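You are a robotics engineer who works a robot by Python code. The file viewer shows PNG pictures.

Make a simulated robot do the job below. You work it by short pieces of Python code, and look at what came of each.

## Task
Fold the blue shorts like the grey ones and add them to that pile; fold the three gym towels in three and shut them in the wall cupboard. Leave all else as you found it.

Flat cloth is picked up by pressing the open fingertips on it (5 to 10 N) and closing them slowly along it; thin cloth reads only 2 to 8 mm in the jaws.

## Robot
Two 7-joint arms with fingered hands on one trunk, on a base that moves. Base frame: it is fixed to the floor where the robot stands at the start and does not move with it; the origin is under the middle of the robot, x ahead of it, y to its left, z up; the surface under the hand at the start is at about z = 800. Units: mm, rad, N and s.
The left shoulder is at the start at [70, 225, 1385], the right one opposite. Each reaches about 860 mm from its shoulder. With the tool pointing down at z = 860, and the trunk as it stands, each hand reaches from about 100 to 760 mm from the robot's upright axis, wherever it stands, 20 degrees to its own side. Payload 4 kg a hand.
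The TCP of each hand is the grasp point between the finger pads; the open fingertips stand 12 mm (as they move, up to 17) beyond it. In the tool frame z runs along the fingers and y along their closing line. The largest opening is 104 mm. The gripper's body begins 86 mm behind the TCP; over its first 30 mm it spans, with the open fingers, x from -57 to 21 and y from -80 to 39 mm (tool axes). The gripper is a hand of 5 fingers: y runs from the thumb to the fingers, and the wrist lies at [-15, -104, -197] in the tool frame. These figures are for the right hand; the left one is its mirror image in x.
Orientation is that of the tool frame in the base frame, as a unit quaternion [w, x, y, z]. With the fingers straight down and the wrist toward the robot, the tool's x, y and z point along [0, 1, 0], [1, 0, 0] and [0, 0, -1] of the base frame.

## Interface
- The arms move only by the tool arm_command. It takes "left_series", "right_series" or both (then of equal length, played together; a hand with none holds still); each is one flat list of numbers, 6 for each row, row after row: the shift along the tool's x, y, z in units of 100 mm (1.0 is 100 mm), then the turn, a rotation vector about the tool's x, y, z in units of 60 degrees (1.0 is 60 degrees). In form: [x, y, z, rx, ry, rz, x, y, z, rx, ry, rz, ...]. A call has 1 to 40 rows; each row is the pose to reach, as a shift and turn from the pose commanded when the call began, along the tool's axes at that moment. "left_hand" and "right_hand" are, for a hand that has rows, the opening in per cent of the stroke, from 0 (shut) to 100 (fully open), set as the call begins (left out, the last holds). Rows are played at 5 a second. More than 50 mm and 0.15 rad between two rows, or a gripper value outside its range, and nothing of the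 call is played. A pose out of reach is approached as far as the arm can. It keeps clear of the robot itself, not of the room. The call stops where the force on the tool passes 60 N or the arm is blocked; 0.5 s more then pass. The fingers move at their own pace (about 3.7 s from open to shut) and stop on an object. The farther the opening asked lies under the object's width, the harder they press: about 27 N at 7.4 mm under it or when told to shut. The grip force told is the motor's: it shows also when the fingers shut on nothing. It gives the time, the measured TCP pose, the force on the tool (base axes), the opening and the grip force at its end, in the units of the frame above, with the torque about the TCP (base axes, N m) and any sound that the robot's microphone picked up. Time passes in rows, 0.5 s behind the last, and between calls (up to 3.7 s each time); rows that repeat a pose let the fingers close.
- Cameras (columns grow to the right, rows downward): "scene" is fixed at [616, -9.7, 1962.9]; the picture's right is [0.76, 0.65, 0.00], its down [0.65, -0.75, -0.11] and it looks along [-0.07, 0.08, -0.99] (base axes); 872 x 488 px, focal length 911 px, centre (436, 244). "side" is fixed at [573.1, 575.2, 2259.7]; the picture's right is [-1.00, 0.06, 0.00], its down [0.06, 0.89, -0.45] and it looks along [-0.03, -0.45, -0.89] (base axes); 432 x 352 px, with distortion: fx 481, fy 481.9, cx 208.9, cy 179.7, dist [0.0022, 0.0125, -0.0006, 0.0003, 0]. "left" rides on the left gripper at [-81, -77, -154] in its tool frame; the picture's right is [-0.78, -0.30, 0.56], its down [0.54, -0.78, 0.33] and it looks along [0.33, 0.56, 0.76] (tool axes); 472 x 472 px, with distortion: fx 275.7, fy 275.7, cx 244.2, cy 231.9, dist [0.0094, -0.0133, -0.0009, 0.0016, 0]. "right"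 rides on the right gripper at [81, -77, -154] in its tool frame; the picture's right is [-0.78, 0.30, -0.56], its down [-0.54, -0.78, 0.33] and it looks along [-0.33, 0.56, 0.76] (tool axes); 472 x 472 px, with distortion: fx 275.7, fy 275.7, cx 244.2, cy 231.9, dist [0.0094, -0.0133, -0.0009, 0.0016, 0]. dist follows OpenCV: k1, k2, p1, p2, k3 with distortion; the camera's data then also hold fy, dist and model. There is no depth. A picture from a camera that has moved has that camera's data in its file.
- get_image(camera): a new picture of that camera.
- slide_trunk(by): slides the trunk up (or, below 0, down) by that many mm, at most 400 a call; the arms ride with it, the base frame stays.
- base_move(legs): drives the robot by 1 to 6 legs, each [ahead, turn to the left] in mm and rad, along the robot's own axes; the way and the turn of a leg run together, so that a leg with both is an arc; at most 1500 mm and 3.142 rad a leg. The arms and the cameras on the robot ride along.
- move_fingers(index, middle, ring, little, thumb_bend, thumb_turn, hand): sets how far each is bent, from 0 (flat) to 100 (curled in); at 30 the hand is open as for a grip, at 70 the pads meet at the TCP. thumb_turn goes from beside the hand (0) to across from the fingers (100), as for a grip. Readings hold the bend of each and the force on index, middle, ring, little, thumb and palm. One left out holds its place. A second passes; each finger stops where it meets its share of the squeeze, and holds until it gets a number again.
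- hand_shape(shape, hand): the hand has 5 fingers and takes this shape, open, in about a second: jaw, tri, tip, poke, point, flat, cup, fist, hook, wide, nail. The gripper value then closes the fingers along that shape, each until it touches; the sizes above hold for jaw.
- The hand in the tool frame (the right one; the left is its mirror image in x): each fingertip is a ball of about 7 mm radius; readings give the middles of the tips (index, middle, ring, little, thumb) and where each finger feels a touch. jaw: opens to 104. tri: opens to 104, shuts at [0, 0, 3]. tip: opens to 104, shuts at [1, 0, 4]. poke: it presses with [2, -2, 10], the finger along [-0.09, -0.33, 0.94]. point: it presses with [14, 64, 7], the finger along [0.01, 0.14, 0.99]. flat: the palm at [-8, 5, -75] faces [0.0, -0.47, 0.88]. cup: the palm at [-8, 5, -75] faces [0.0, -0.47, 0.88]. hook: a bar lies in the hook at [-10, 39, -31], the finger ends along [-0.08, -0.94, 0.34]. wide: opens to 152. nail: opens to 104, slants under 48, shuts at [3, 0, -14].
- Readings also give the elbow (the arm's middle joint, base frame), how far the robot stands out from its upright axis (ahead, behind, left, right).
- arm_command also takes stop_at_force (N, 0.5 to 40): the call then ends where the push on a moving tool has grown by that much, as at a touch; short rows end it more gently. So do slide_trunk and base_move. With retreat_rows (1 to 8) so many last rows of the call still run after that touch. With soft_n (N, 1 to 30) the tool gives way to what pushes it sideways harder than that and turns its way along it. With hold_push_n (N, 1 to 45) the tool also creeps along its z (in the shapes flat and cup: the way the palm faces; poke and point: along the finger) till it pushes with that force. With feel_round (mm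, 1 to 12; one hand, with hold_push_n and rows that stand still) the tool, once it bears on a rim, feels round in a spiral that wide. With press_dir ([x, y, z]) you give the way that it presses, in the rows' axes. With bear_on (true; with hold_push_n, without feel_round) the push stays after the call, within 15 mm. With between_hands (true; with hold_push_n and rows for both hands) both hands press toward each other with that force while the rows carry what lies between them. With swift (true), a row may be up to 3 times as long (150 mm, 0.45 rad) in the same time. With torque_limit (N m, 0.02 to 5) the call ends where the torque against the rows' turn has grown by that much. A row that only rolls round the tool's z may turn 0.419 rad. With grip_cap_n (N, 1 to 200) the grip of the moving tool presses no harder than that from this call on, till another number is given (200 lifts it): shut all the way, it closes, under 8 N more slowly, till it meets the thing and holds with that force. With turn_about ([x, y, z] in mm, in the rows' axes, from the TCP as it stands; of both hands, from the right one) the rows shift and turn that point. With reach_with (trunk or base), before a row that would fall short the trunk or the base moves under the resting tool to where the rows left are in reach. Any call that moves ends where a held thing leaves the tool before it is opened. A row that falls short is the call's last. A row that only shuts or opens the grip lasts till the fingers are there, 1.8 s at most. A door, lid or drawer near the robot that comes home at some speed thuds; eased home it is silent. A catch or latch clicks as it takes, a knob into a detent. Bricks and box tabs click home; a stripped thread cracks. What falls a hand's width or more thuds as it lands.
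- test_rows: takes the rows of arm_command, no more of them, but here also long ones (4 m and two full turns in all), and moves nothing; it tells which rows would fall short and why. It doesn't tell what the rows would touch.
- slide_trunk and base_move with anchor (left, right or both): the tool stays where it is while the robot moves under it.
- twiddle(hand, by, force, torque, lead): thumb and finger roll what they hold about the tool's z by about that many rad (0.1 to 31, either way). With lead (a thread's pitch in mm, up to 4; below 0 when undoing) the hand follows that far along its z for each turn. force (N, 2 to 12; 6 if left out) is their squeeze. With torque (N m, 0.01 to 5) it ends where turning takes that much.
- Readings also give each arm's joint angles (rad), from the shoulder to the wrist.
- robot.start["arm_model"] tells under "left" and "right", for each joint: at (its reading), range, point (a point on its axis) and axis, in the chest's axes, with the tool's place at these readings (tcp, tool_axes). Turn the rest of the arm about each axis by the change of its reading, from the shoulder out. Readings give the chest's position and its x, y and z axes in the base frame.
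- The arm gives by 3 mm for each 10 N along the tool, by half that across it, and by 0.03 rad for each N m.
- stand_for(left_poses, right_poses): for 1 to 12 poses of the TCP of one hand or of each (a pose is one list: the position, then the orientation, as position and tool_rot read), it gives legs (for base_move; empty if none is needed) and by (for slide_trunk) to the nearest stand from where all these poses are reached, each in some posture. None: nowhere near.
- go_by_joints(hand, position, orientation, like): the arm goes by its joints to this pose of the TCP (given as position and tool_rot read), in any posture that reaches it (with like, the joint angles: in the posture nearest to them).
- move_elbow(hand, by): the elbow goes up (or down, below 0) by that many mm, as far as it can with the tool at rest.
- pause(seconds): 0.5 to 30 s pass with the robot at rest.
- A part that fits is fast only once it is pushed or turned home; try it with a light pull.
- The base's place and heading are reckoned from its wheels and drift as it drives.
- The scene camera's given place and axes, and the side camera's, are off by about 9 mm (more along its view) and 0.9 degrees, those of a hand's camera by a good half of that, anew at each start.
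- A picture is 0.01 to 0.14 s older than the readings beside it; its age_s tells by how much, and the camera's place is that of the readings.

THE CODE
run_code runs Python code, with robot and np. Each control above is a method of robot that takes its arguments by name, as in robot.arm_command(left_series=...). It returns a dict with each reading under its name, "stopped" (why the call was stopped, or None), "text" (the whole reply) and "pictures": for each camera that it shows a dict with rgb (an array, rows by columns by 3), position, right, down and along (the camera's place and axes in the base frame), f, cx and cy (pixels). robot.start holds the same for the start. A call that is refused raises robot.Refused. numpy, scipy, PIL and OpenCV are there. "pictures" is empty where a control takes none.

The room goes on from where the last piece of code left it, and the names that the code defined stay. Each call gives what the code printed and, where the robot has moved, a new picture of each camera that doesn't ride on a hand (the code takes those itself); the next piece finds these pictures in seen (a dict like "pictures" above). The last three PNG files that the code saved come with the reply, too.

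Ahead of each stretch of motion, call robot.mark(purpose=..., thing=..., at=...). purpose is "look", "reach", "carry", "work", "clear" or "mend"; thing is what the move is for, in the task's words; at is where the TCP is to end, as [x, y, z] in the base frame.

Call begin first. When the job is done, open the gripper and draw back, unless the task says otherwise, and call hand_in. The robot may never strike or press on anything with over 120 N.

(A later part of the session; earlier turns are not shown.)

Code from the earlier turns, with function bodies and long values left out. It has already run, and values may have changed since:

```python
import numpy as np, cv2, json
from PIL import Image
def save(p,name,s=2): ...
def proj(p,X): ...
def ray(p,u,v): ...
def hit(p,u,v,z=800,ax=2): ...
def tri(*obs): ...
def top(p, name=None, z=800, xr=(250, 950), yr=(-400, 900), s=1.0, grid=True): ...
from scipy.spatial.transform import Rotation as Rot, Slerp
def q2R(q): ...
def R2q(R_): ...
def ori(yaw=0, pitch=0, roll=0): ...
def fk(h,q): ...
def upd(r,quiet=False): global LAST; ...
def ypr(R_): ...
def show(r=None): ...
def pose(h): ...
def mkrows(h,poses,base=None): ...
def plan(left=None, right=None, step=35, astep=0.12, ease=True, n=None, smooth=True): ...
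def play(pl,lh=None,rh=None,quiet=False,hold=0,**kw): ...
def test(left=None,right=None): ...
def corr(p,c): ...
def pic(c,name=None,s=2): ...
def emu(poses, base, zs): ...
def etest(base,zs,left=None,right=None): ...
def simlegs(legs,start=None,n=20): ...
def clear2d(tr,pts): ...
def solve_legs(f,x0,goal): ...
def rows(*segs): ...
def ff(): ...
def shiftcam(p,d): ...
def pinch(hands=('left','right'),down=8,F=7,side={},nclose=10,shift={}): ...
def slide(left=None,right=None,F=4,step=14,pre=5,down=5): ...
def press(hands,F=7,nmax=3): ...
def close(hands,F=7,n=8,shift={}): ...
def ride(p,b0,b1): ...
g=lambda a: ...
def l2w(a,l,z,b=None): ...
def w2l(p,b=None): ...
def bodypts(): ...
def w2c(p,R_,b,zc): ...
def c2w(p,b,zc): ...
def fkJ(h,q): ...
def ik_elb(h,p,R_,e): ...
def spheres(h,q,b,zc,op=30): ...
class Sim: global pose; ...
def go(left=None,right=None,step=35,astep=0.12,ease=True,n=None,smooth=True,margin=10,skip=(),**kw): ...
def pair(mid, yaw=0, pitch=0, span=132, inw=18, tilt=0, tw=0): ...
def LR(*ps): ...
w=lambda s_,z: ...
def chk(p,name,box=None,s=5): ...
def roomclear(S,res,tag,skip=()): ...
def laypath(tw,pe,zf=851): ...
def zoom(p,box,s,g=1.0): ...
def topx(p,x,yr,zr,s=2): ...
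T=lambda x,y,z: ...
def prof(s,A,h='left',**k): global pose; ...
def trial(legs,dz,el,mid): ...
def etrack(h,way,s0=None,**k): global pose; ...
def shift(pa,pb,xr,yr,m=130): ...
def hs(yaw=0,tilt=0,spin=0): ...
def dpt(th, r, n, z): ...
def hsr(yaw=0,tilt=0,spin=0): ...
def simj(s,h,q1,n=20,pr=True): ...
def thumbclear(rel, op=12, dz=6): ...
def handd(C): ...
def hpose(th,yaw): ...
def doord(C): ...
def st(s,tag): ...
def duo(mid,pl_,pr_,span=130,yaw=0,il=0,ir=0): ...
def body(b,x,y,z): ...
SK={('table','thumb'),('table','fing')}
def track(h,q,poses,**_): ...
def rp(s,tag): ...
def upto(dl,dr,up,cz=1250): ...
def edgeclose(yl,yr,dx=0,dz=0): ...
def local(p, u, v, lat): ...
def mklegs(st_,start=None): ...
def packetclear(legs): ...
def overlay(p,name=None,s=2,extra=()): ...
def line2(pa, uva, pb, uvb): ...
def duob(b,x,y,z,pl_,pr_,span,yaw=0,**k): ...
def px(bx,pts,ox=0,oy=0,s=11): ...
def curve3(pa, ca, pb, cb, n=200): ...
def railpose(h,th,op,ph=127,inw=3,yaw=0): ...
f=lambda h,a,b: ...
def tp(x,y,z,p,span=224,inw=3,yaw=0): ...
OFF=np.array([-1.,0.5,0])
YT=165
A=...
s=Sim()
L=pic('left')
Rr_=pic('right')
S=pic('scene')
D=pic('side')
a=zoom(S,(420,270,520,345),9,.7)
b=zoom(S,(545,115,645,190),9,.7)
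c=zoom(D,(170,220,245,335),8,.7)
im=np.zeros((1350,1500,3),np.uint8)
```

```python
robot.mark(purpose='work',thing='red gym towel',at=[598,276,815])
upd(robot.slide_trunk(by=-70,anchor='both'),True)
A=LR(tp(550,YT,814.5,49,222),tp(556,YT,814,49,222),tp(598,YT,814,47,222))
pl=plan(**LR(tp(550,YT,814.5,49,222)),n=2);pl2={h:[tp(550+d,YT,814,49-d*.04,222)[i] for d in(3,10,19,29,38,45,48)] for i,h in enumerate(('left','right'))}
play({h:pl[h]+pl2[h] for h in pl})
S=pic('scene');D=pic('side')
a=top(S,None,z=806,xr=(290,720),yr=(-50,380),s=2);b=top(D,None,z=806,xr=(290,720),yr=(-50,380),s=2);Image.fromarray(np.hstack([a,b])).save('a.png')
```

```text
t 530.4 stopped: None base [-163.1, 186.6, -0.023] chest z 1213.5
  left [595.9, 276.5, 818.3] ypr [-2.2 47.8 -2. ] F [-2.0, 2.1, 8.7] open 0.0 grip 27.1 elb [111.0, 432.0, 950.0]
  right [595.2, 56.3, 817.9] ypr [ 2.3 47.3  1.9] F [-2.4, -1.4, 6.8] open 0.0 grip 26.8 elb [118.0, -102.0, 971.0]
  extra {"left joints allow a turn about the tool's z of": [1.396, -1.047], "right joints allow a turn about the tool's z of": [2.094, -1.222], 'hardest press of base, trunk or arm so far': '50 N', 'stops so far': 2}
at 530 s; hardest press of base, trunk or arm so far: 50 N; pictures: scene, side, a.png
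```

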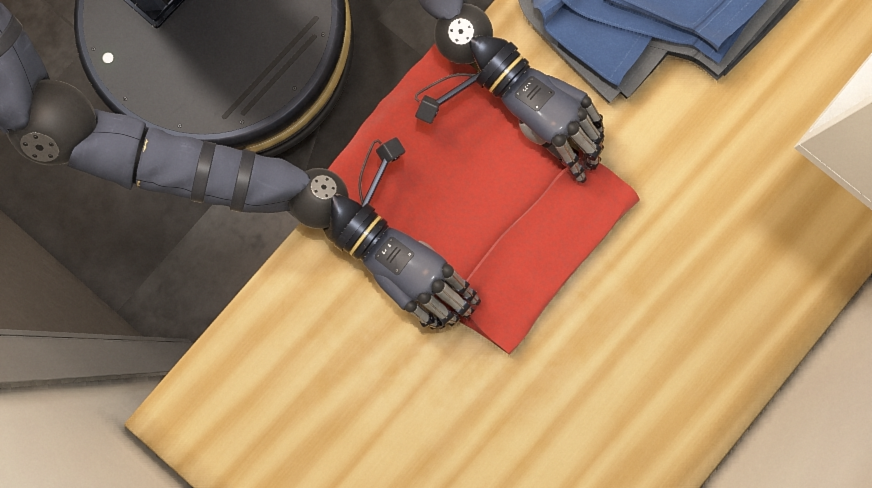

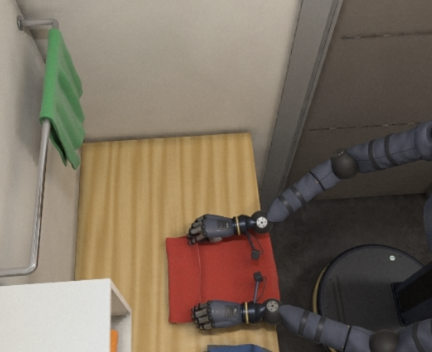

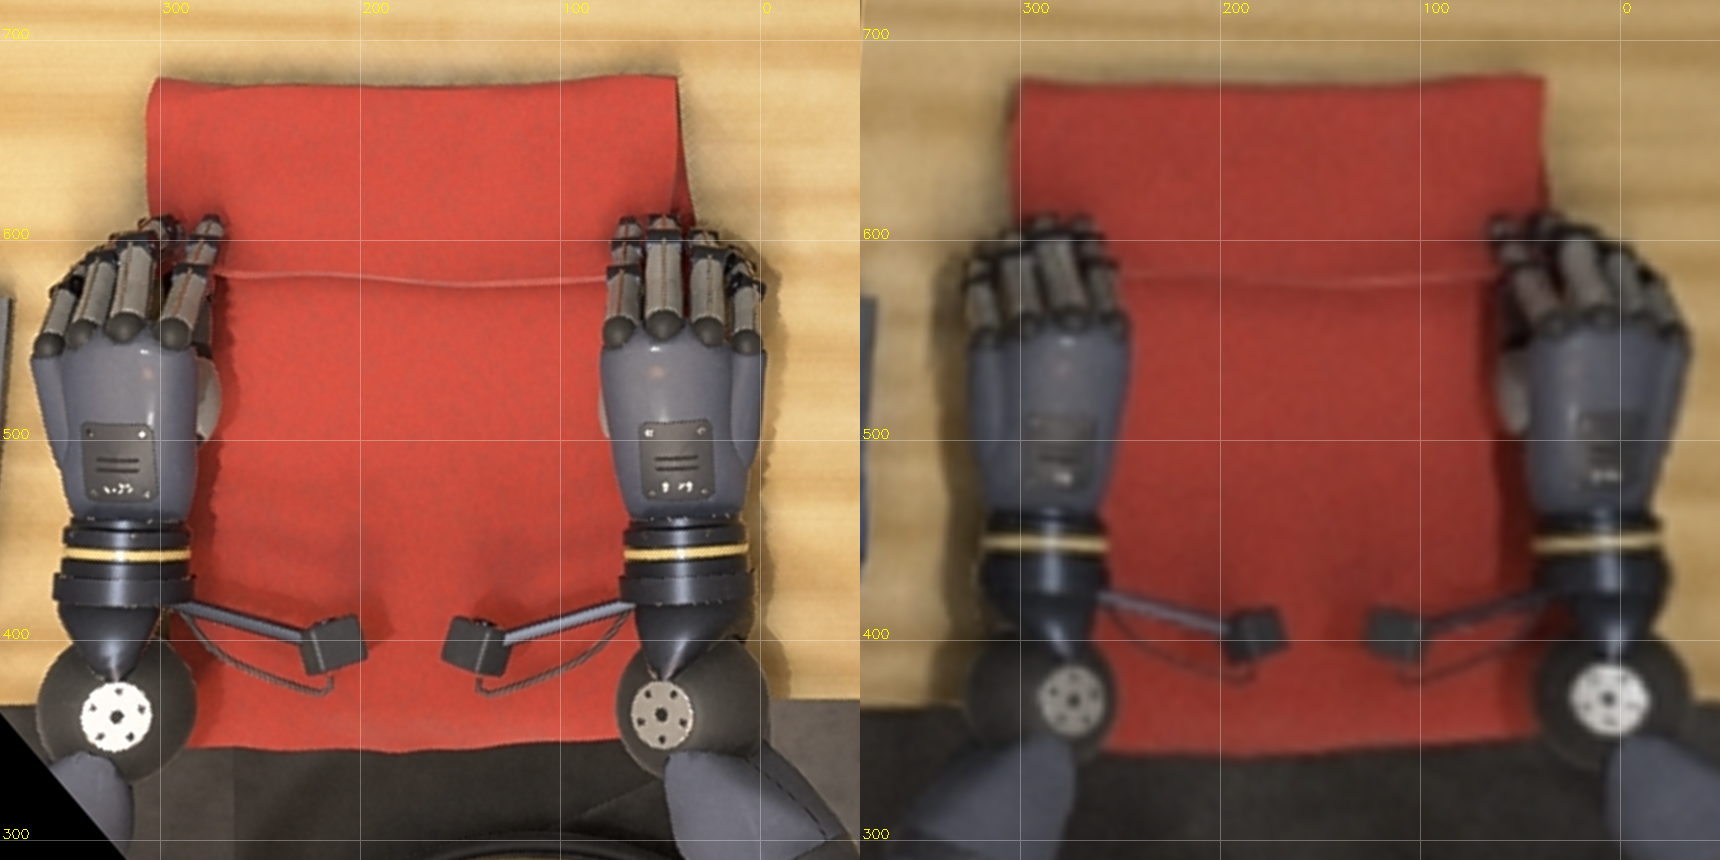

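```python
robot.mark(purpose='work',thing='red gym towel',at=[529,276,824])
go(**LR(tp(596,YT,843,48,222),tp(565,YT,850,49,222),tp(538,YT,835,50,222),tp(529,YT,825,50,222)),skip=SK,step=18,quiet=True)
S=pic('scene');a=top(S,None,z=808,xr=(290,720),yr=(-50,380),s=2)
robot.mark(purpose='reach',thing='red gym towel',at=[355,278,806])
A=LR(tp(505,YT,840,51,224),tp(410,162,846,59,232),tp(335,161,832,67,234),tp(316,161,806,70,234))
pl=plan(**A,step=26);pre=[tp(529-d,YT,825+e,50,222) for d,e in((0,3),(1,6),(4,9))]
pl={h:[q[i] for q in pre]+pl[h][1:] for i,h in enumerate(('left','right'))}
s=Sim();s.skip=SK;s.op={'left':35,'right':35};s.play(pl);rp(s,'back')
play(pl,lh=34,rh=34)
L=pic('left');Rr_=pic('right');S=pic('scene');D=pic('side');save(np.hstack([L['rgb'],Rr_['rgb']]),'l.png',2)
b=top(S,None,z=806,xr=(290,720),yr=(-50,380),s=2);Image.fromarray(np.hstack([a,b])).save('a.png')
```

```text
back {} L [-90. 520. 900.] R [ -68. -200.  923.] q4 1.55 1.57 q6 -1.04 -1.15 []
t 535.3 stopped: None base [-163.1, 186.6, -0.023] chest z 1210.6
  left [315.2, 278.4, 804.9] ypr [-2.8 70.2 -1.1] F [1.2, 2.2, 3.2] open 37.0 grip 0.1 elb [-86.0, 523.0, 899.0]
  right [314.2, 44.3, 806.1] ypr [ 2.8 70.   0.9] F [2.0, -0.5, 1.0] open 36.5 grip 0.2 elb [-66.0, -201.0, 926.0]
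  extra {"left joints allow a turn about the tool's z of": [2.443, -1.745], "right joints allow a turn about the tool's z of": [2.443, -1.396], 'hardest press of base, trunk or arm so far': '50 N', 'stops so far': 2}
at 535 s; hardest press of base, trunk or arm so far: 50 N; pictures: scene, side, l.png, a.png
```

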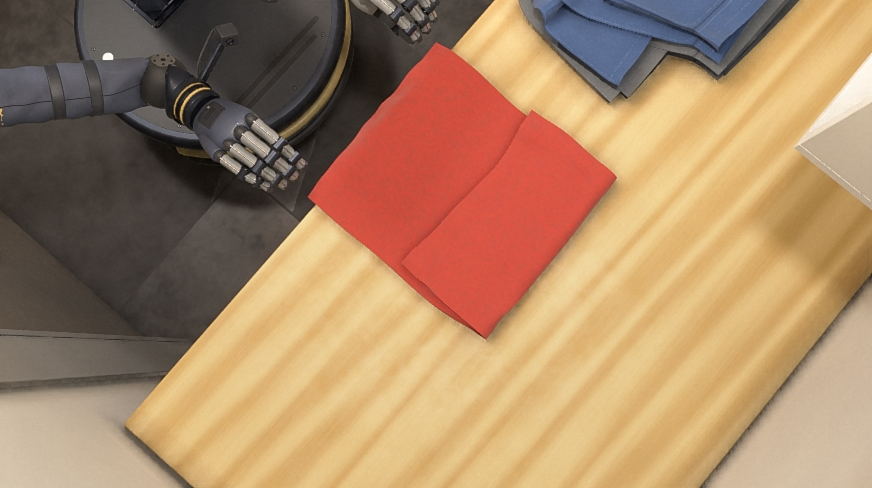

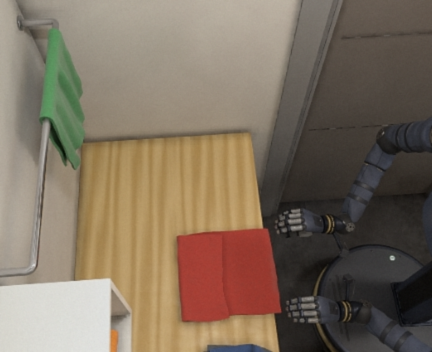

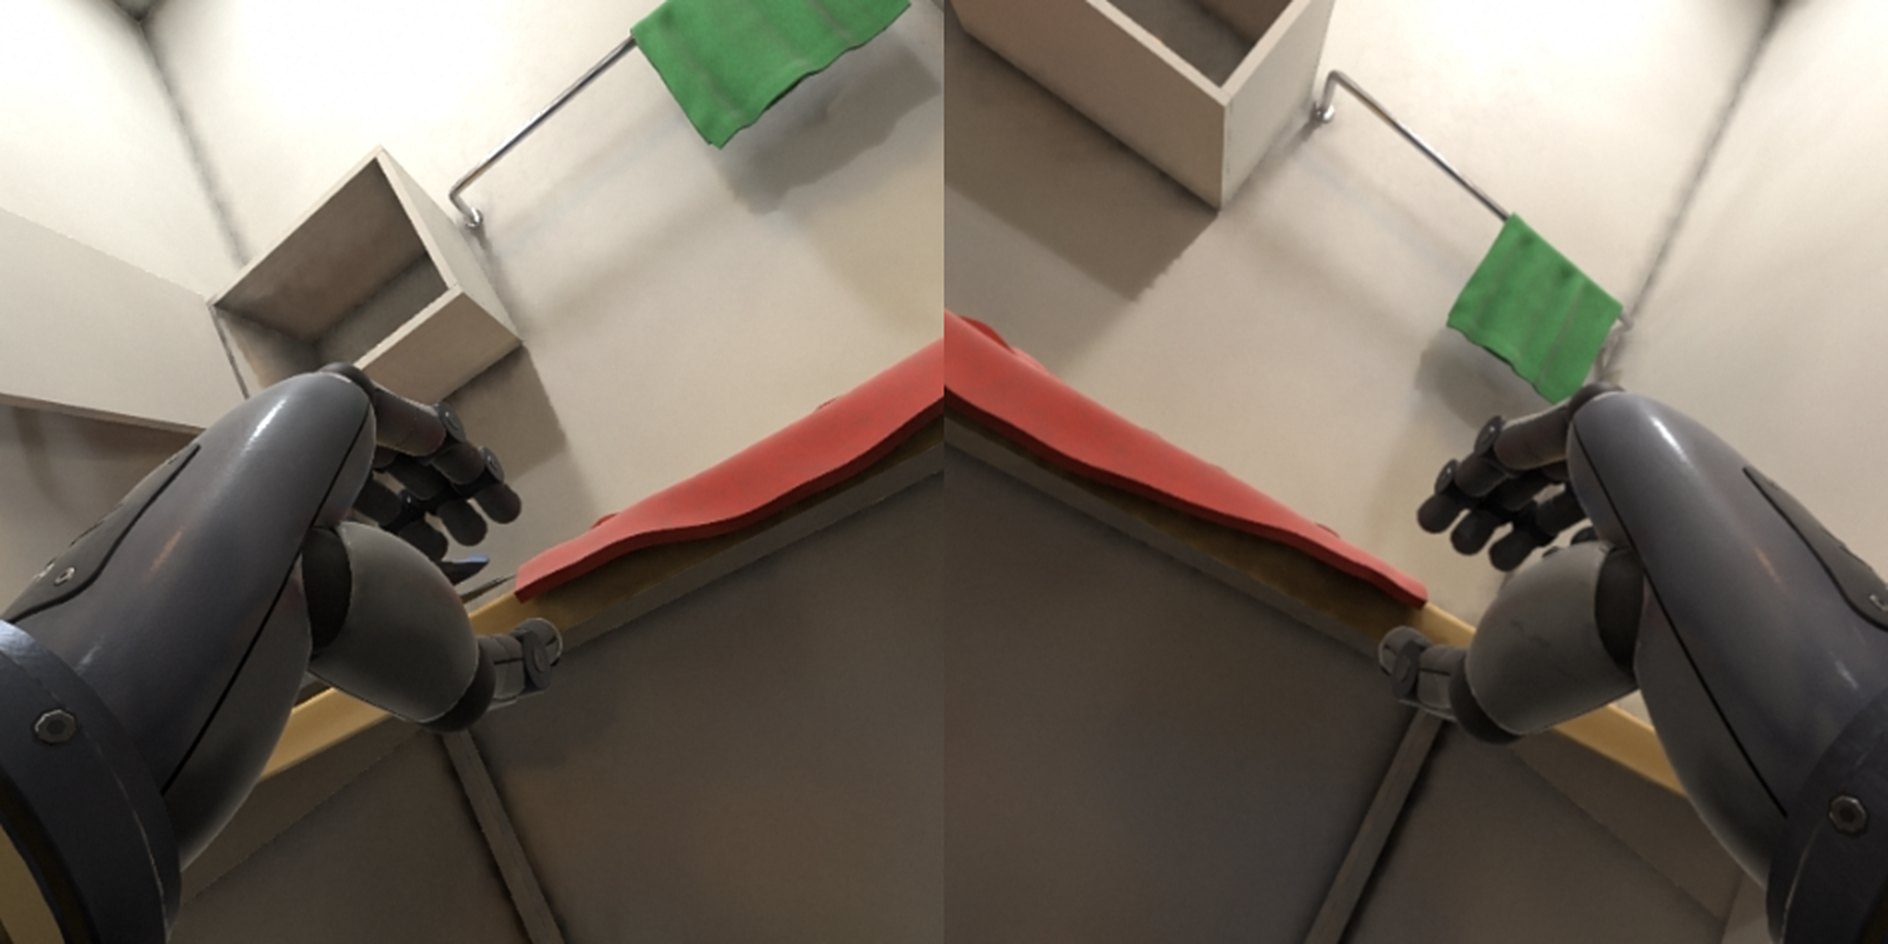

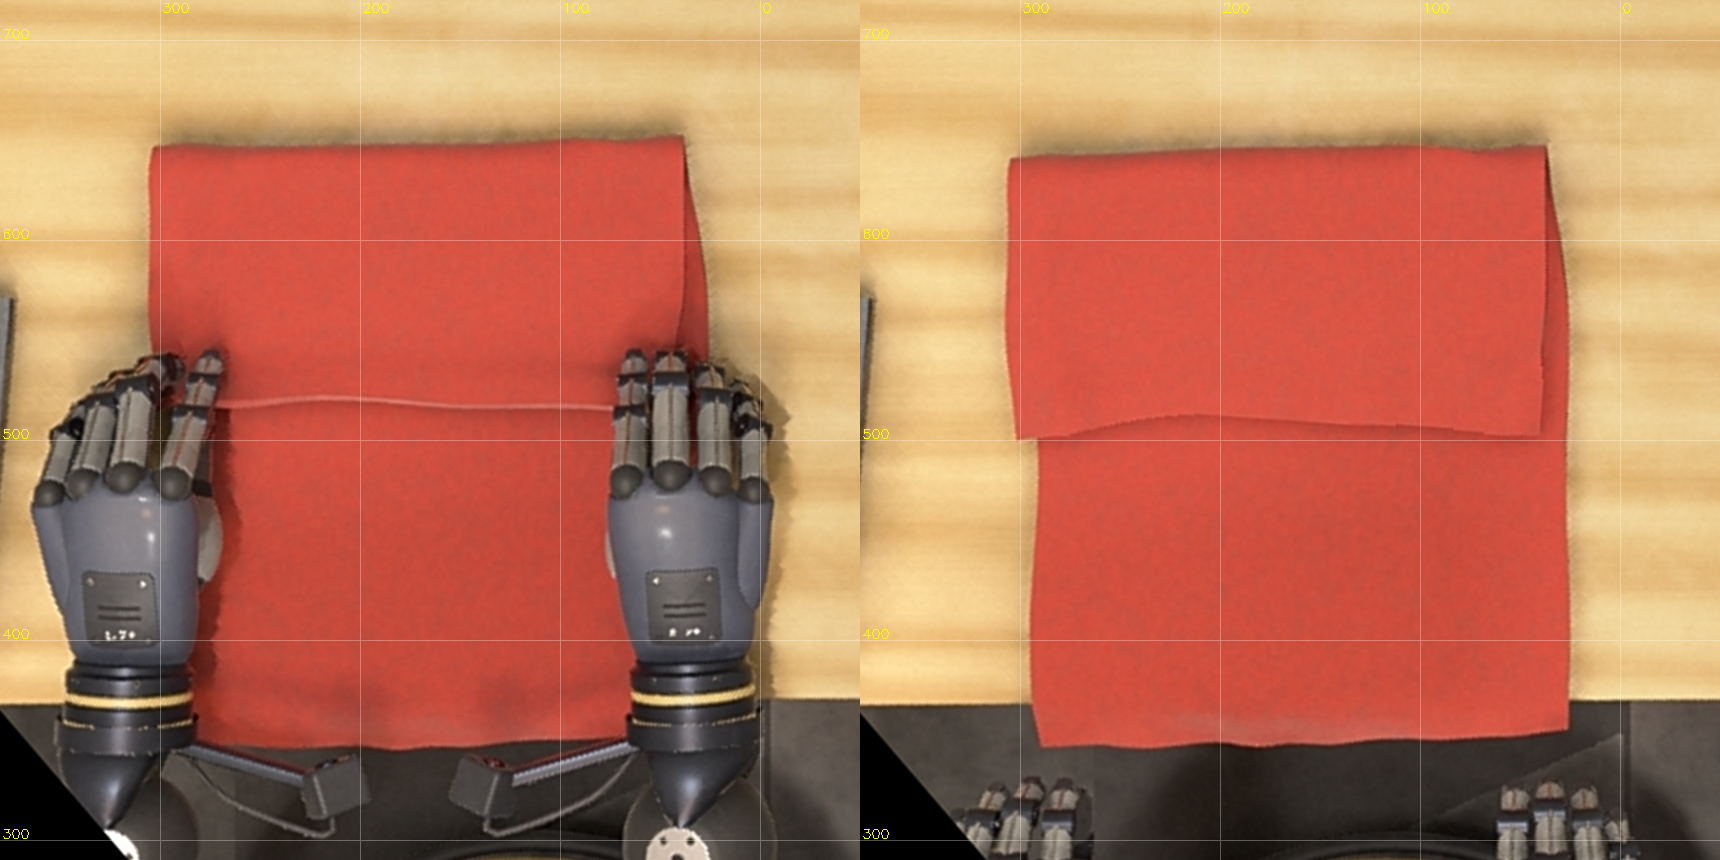

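```python
Lt=dict(L);Lt['position']=L['position']-OFF;Rt=dict(Rr_);Rt['position']=Rr_['position']-OFF
print('L lower edge',[hit(Lt,u/2,v/2,349,0) for u,v in((522,602),(560,583),(620,552),(720,536))])
print('L upper edge',[hit(Lt,u/2,v/2,347,0) for u,v in((517,590),(560,568),(620,538),(720,520))])
print('R lower edge',[hit(Rt,(u-944)/2,v/2,354,0) for u,v in((1421,607),(1385,586),(1310,553),(1200,520))])
print('R upper edge',[hit(Rt,(u-944)/2,v/2,353,0) for u,v in((1425,596),(1385,573),(1310,540),(1200,506))])
```

```text
L lower edge [array([349. , 289.7, 791.9]), array([349. , 272.2, 791.5]), array([349. , 246. , 791.1]), array([349. , 213. , 780.1])]
L upper edge [array([347. , 288.5, 796.8]), array([347. , 268.7, 796.3]), array([347. , 243.1, 795.5]), array([347. , 210.1, 784.8])]
R lower edge [array([354. ,  25.5, 792.4]), array([354. ,  43.9, 792.8]), array([354. ,  77.6, 790.2]), array([354. , 118.8, 782. ])]
R upper edge [array([353. ,  26.5, 797. ]), array([353. ,  46.8, 797.3]), array([353. ,  80.3, 794.5]), array([353. , 121.4, 786.4])]
at 535 s; hardest press of base, trunk or arm so far: 50 N; pictures: none, as the robot has not moved
```

```python
def hp(h,x,y,z,p=70,inw=3): return (T(x,y,z),ori(0,p)*Rot.from_euler('y',-inw if h=='left' else inw,degrees=True))
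yl,yr=273,43
go(left=[hp('left',335,yl,799),hp('left',362,yl,798)],right=[hp('right',335,yr,799),hp('right',364,yr,797)],step=14,skip=SK,quiet=True)
ks=np.arange(1,9)
KL=([0,2,4,6],[362,361,359.5,357.5],[798,797,799.5,803.5]);KR=([0,1.8,3.8,6],[364,362.3,360.4,358],[797,793.3,798,803.5])
f=lambda h,K,y:[hp(h,np.interp(k,K[0],K[1]),y,np.interp(k,K[0],K[2])) for k in ks]
play({'left':f('left',KL,yl),'right':f('right',KR,yr)},lh=0,rh=0)
L=pic('left');Rr_=pic('right');S=pic('scene')
Image.fromarray(np.hstack([zoom(L,(195,215,345,365),6,.6),zoom(Rr_,(155,215,305,365),6,.6)])).save('l.png')
top(S,'a.png',z=806,xr=(290,720),yr=(-50,380),s=2);
```

```text
t 538.8 stopped: None base [-163.1, 186.6, -0.023] chest z 1210.7
  left [355.1, 273.5, 805.8] ypr [-2.7 69.9 -0.7] F [-0.5, 1.4, 6.6] open 0.0 grip 13.7 elb [-58.0, 510.0, 896.0]
  right [356.8, 42.8, 805.4] ypr [ 2.8 70.5  1.2] F [0.7, 0.2, 4.0] open 0.0 grip 18.8 elb [-40.0, -188.0, 922.0]
  extra {'left_mean force': [-0.4, 2.09, 7.21], 'right_mean force': [1.17, 0.52, 3.85], "left joints allow a turn about the tool's z of": [2.618, -1.571], "right joints allow a turn about the tool's z of": [2.443, -1.396], 'hardest press of base, trunk or arm so far': '50 N', 'stops so far': 2}
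at 539 s; hardest press of base, trunk or arm so far: 50 N; pictures: scene, side, l.png, a.png
```

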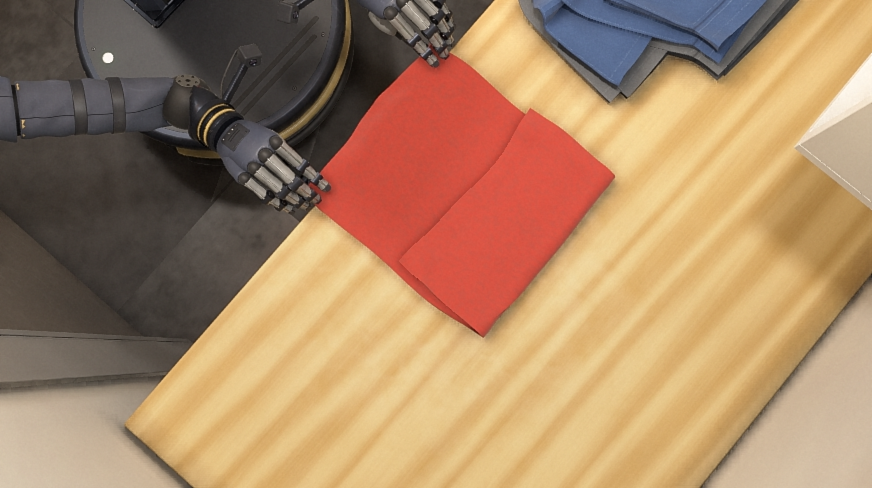

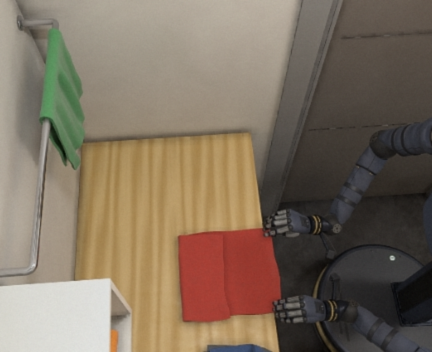

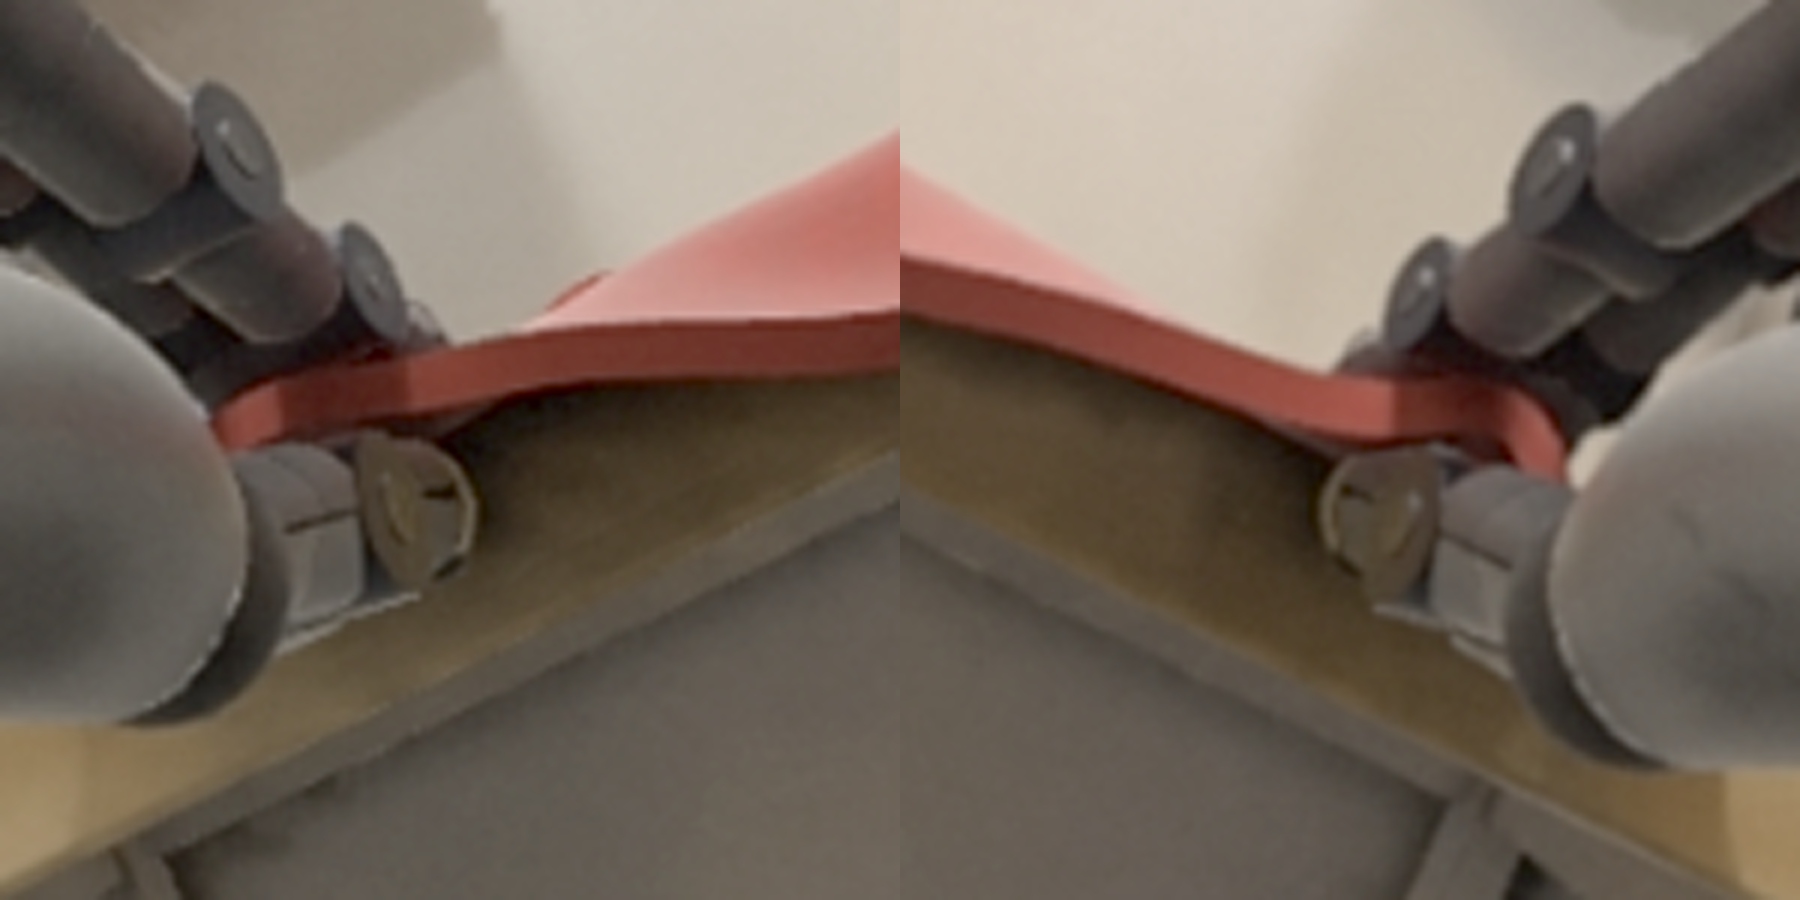

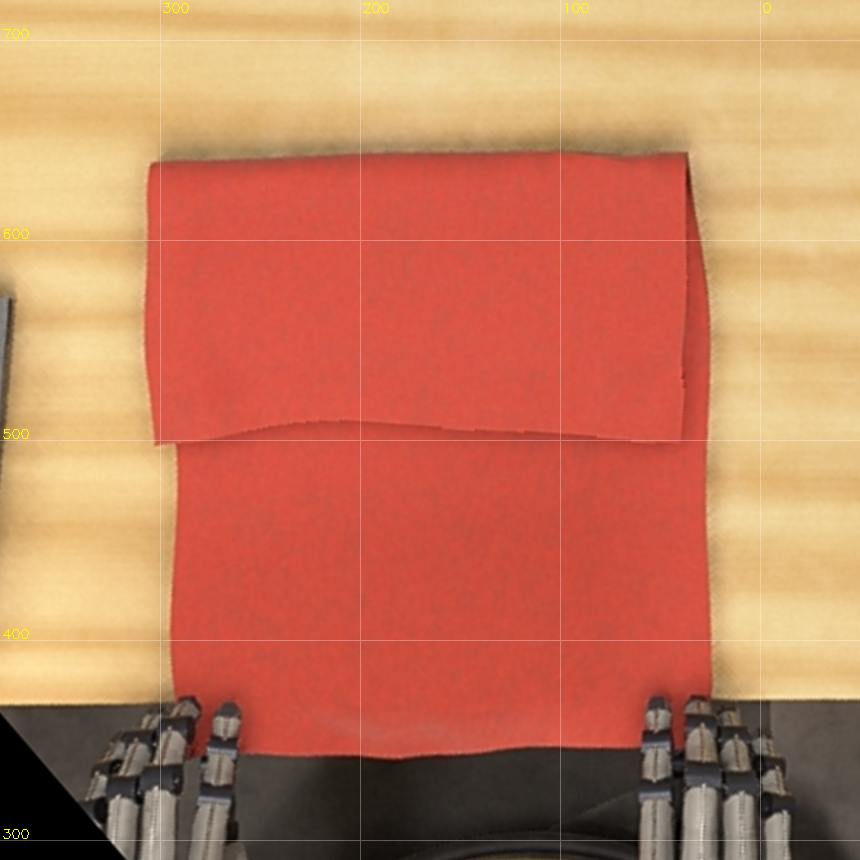

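```python
Y2=163;SPN=230
F1=LR(tp(360,159,830,67,SPN),tp(398,160,885,55,SPN),tp(455,161,922,32,SPN))
F2=LR(tp(548,Y2,912,10,SPN),tp(598,Y2,878,-2,SPN),tp(613,Y2,836,-3,SPN))
F3=LR(tp(630,Y2,835,3,SPN),tp(657,Y2,835,13,SPN))
s=Sim();s.skip=SK;prof(s,F1,step=24);rp(s,'f1');s.base([[55,0]]);prof(s,F2,step=24);rp(s,'f2');prof(s,F3,step=10);rp(s,'f3')
t=etest((-108,185,-1.3),1210,**LR(duo(T(300,163,812),47,64,136),duo(T(364,163,809),47,64,136)))
t=etest((-108,185,-1.3),1210,left=F2['left']+F3['left'],right=F2['right']+F3['right'])
```

```text
elb y [512, 514, 496, 499, 496] q6 [-0.97, -0.78, -0.68, -0.91, -1.06]
   f1 {} L [ 47. 497. 922.] R [  62. -211.  978.] q4 1.89 1.9 q6 -1.06 -1.03 []
  elb y [494, 481, 457, 430, 421] q6 [-1.1, -1.27, -1.33, -1.24, -1.15]
   f2 {} L [ 232.  422. 1013.] R [ 235. -106. 1045.] q4 0.95 0.92 q6 -1.15 -1.05 []
  elb y [421, 422, 422] q6 [-1.12, -0.99, -0.86]
   f3 {} L [ 223.  422. 1002.] R [ 228. -103. 1032.] q4 0.92 0.89 q6 -0.83 -0.75 []
every row is in reach
every row is in reach
at 539 s; hardest press of base, trunk or arm so far: 50 N; pictures: scene, side
```

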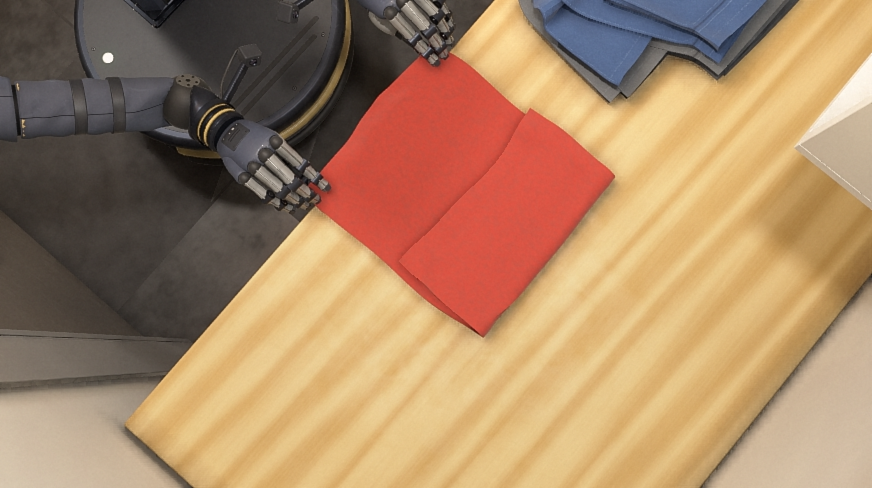

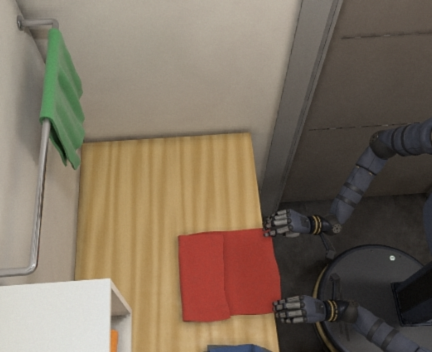

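```python
Y2=166
robot.mark(purpose='work',thing='red gym towel',at=[613,281,836])
F1=LR(tp(360,159,830,67,SPN),tp(398,161,885,55,SPN),tp(455,164,922,32,SPN))
F2=LR(tp(552,Y2,911,10,SPN),tp(598,Y2,878,-2,SPN),tp(613,Y2,836,-3,SPN))
go(**F1,skip=SK,step=26,quiet=True)
upd(robot.base_move(legs=[[55,0]]))
go(**F2,skip=SK,step=24)
L=pic('left');Rr_=pic('right');S=pic('scene');D=pic('side');save(np.hstack([L['rgb'],Rr_['rgb']]),'l.png',2)
a=top(S,None,z=815,xr=(400,720),yr=(-50,380),s=2);b=top(D,None,z=815,xr=(400,720),yr=(-50,380),s=2);Image.fromarray(np.hstack([a,b])).save('a.png')
```

```text
t 543.3 stopped: None base [-109.1, 186.3, -0.023] chest z 1211.0
  left [508.9, 278.2, 920.9] ypr [-1.7 32.1 -2.4] F [-0.6, 0.6, 1.0] open 0.0 grip 27.1 elb [105.0, 504.0, 925.0]
  right [508.6, 48.8, 920.9] ypr [ 1.5 32.1  2.6] F [-0.9, 0.1, 0.9] open 0.0 grip 27.0 elb [123.0, -214.0, 985.0]
  extra {'hardest press of base, trunk or arm so far': '50 N', 'stops so far': 2}
t 545.7 stopped: None base [-109.2, 186.3, -0.023] chest z 1211.5
  left [613.0, 281.2, 835.2] ypr [-0.  -2.8 -3. ] F [1.7, -1.4, 0.6] open 0.0 grip 27.2 elb [235.0, 434.0, 1020.0]
  right [612.9, 51.7, 834.1] ypr [-0.2 -3.2  3. ] F [-0.6, -0.3, 0.7] open 0.0 grip 27.1 elb [237.0, -103.0, 1046.0]
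  extra {"left joints allow a turn about the tool's z of": [0.873, -0.873], "right joints allow a turn about the tool's z of": [0.873, -0.873], 'hardest press of base, trunk or arm so far': '50 N', 'stops so far': 2}
at 546 s; hardest press of base, trunk or arm so far: 50 N; pictures: scene, side, l.png, a.png
```

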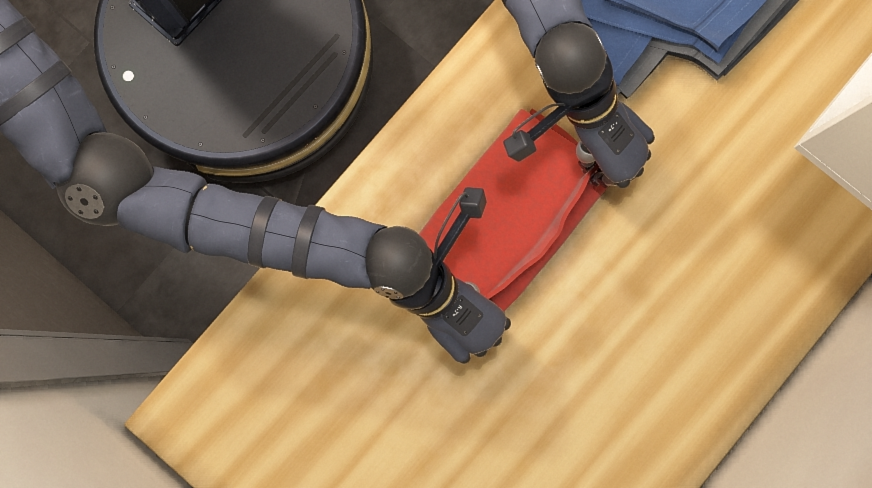

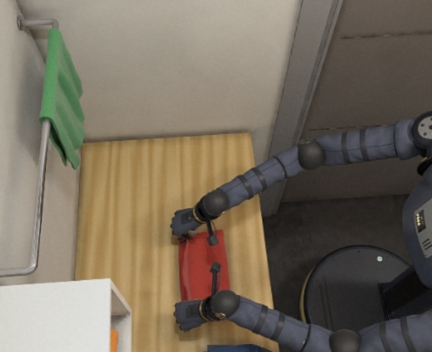

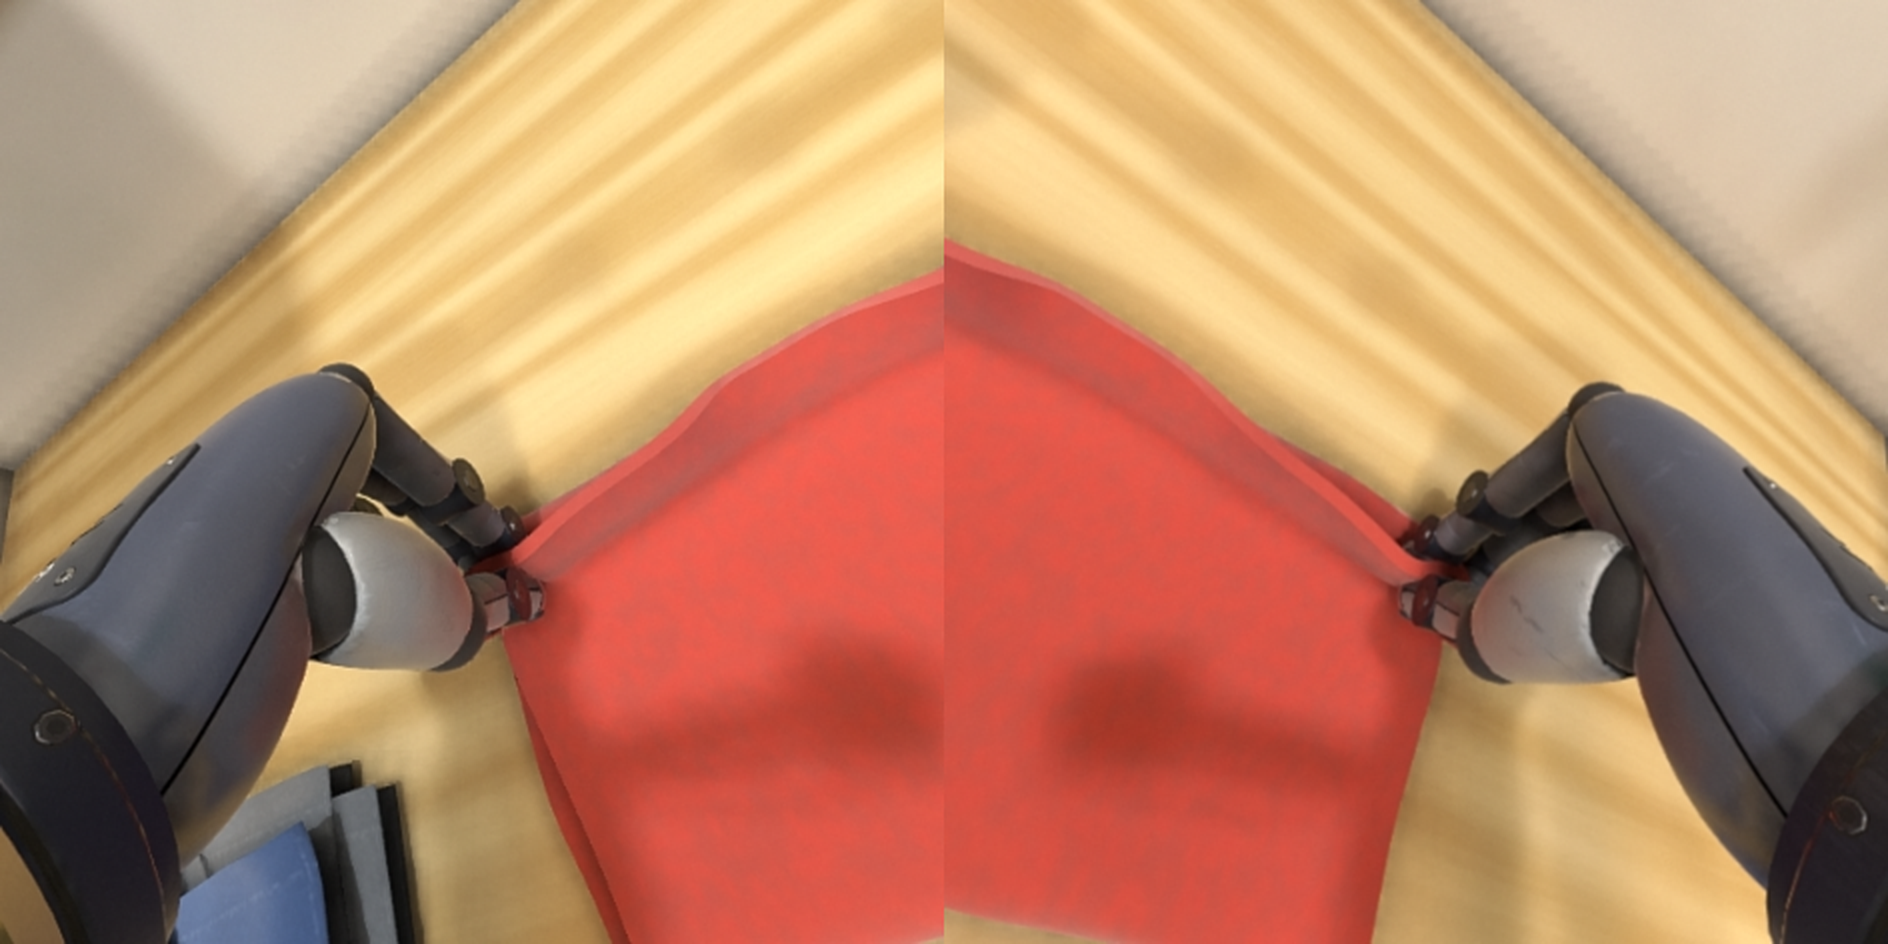

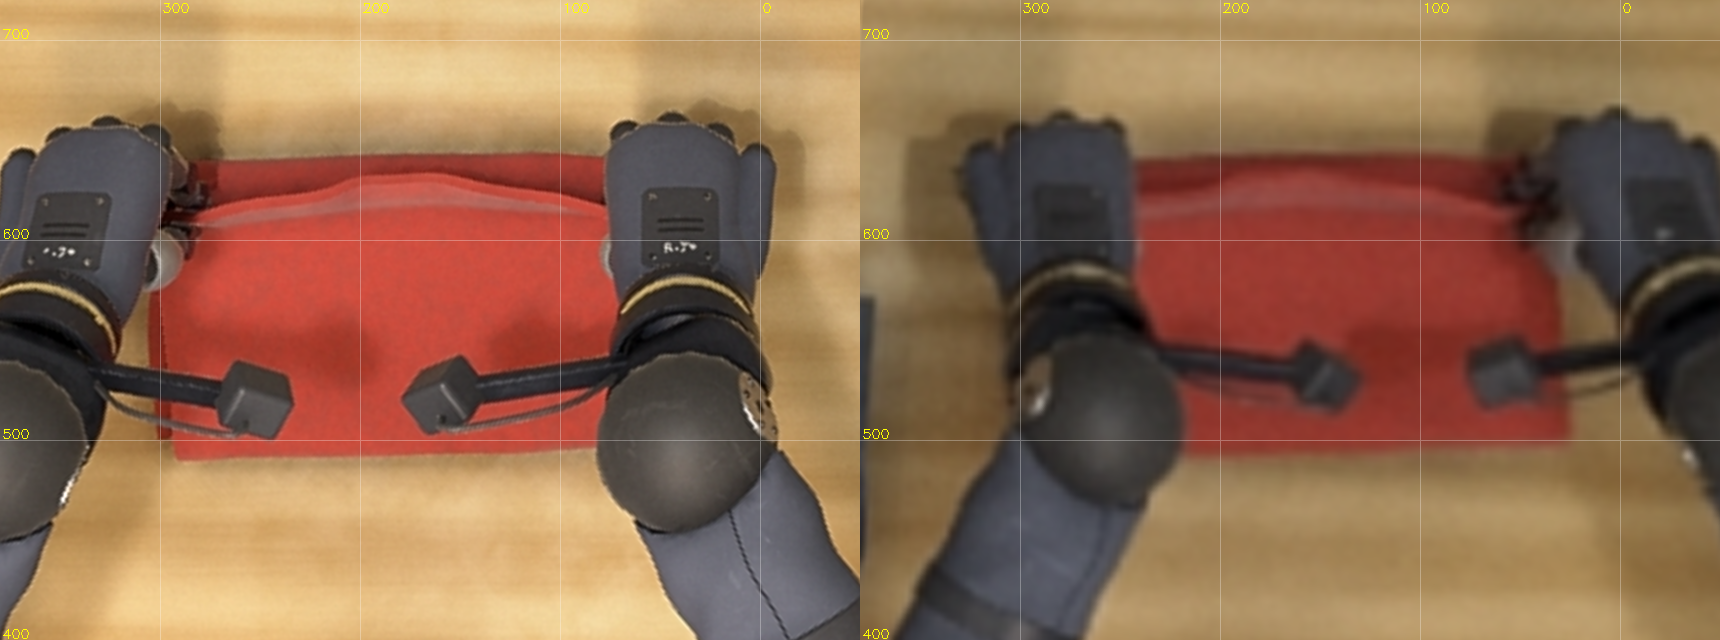

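```python
robot.mark(purpose='clear',thing='red gym towel',at=[640,281,868])
YC=166
pre=[tp(x,Y2,z,p,SPN) for x,z,p in((616,835,-2),(622,834.5,0),(630,834.5,3),(639,834.5,6),(648,835,10),(655,838,13))]
def dd(xl,zl,pl_,xr,zr,pr_,span,yc=None):
    yc=YC if yc is None else yc
    return (T(xl,yc+span/2,zl),ori(0,pl_)),(T(xr,yc-span/2,zr),ori(0,pr_))
rest=LR(dd(650,860,17,650,860,23,222),dd(610,872,28,606,874,43,185),dd(566,860,42,560,864,59,138))
s=Sim();s.skip=SK;s.op={'left':33,'right':33};pl={h:[q[i] for q in pre] for i,h in enumerate(('left','right'))};s.play(pl)
_p=pose;pose=lambda h:s.p[h]
try: pl2=plan(**rest,step=24)
finally: pose=_p
s.play(pl2);print(s.res['self']);rp(s,'rel')
play({h:pl[h]+pl2[h] for h in pl},lh=32,rh=32)
S=pic('scene');D=pic('side')
a=top(S,None,z=815,xr=(400,720),yr=(-50,380),s=2);b=top(D,None,z=815,xr=(400,720),yr=(-50,380),s=2);Image.fromarray(np.hstack([a,b])).save('a.png')
```

```text
(-8, '5', 'cam/cam')
   rel {'self': (-8, '5', 'cam/cam')} L [115. 447. 919.] R [  95. -109.  920.] q4 1.47 1.36 q6 -0.77 -0.72 []
t 548.9 stopped: None base [-109.2, 186.3, -0.023] chest z 1211.3
  left [565.2, 235.3, 859.9] ypr [ 0.4 41.7  0. ] F [1.9, 2.4, 3.1] open 32.7 grip 0.0 elb [117.0, 447.0, 919.0]
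  right [559.2, 97.5, 865.1] ypr [-0. 59.  0.] F [0.3, -0.5, 0.8] open 33.4 grip 0.0 elb [99.0, -113.0, 922.0]
  extra {"left joints allow a turn about the tool's z of": [1.745, -0.524], "right joints allow a turn about the tool's z of": [0.873, -2.269], 'hardest press of base, trunk or arm so far': '50 N', 'stops so far': 2}
at 549 s; hardest press of base, trunk or arm so far: 50 N; pictures: scene, side, a.png
```

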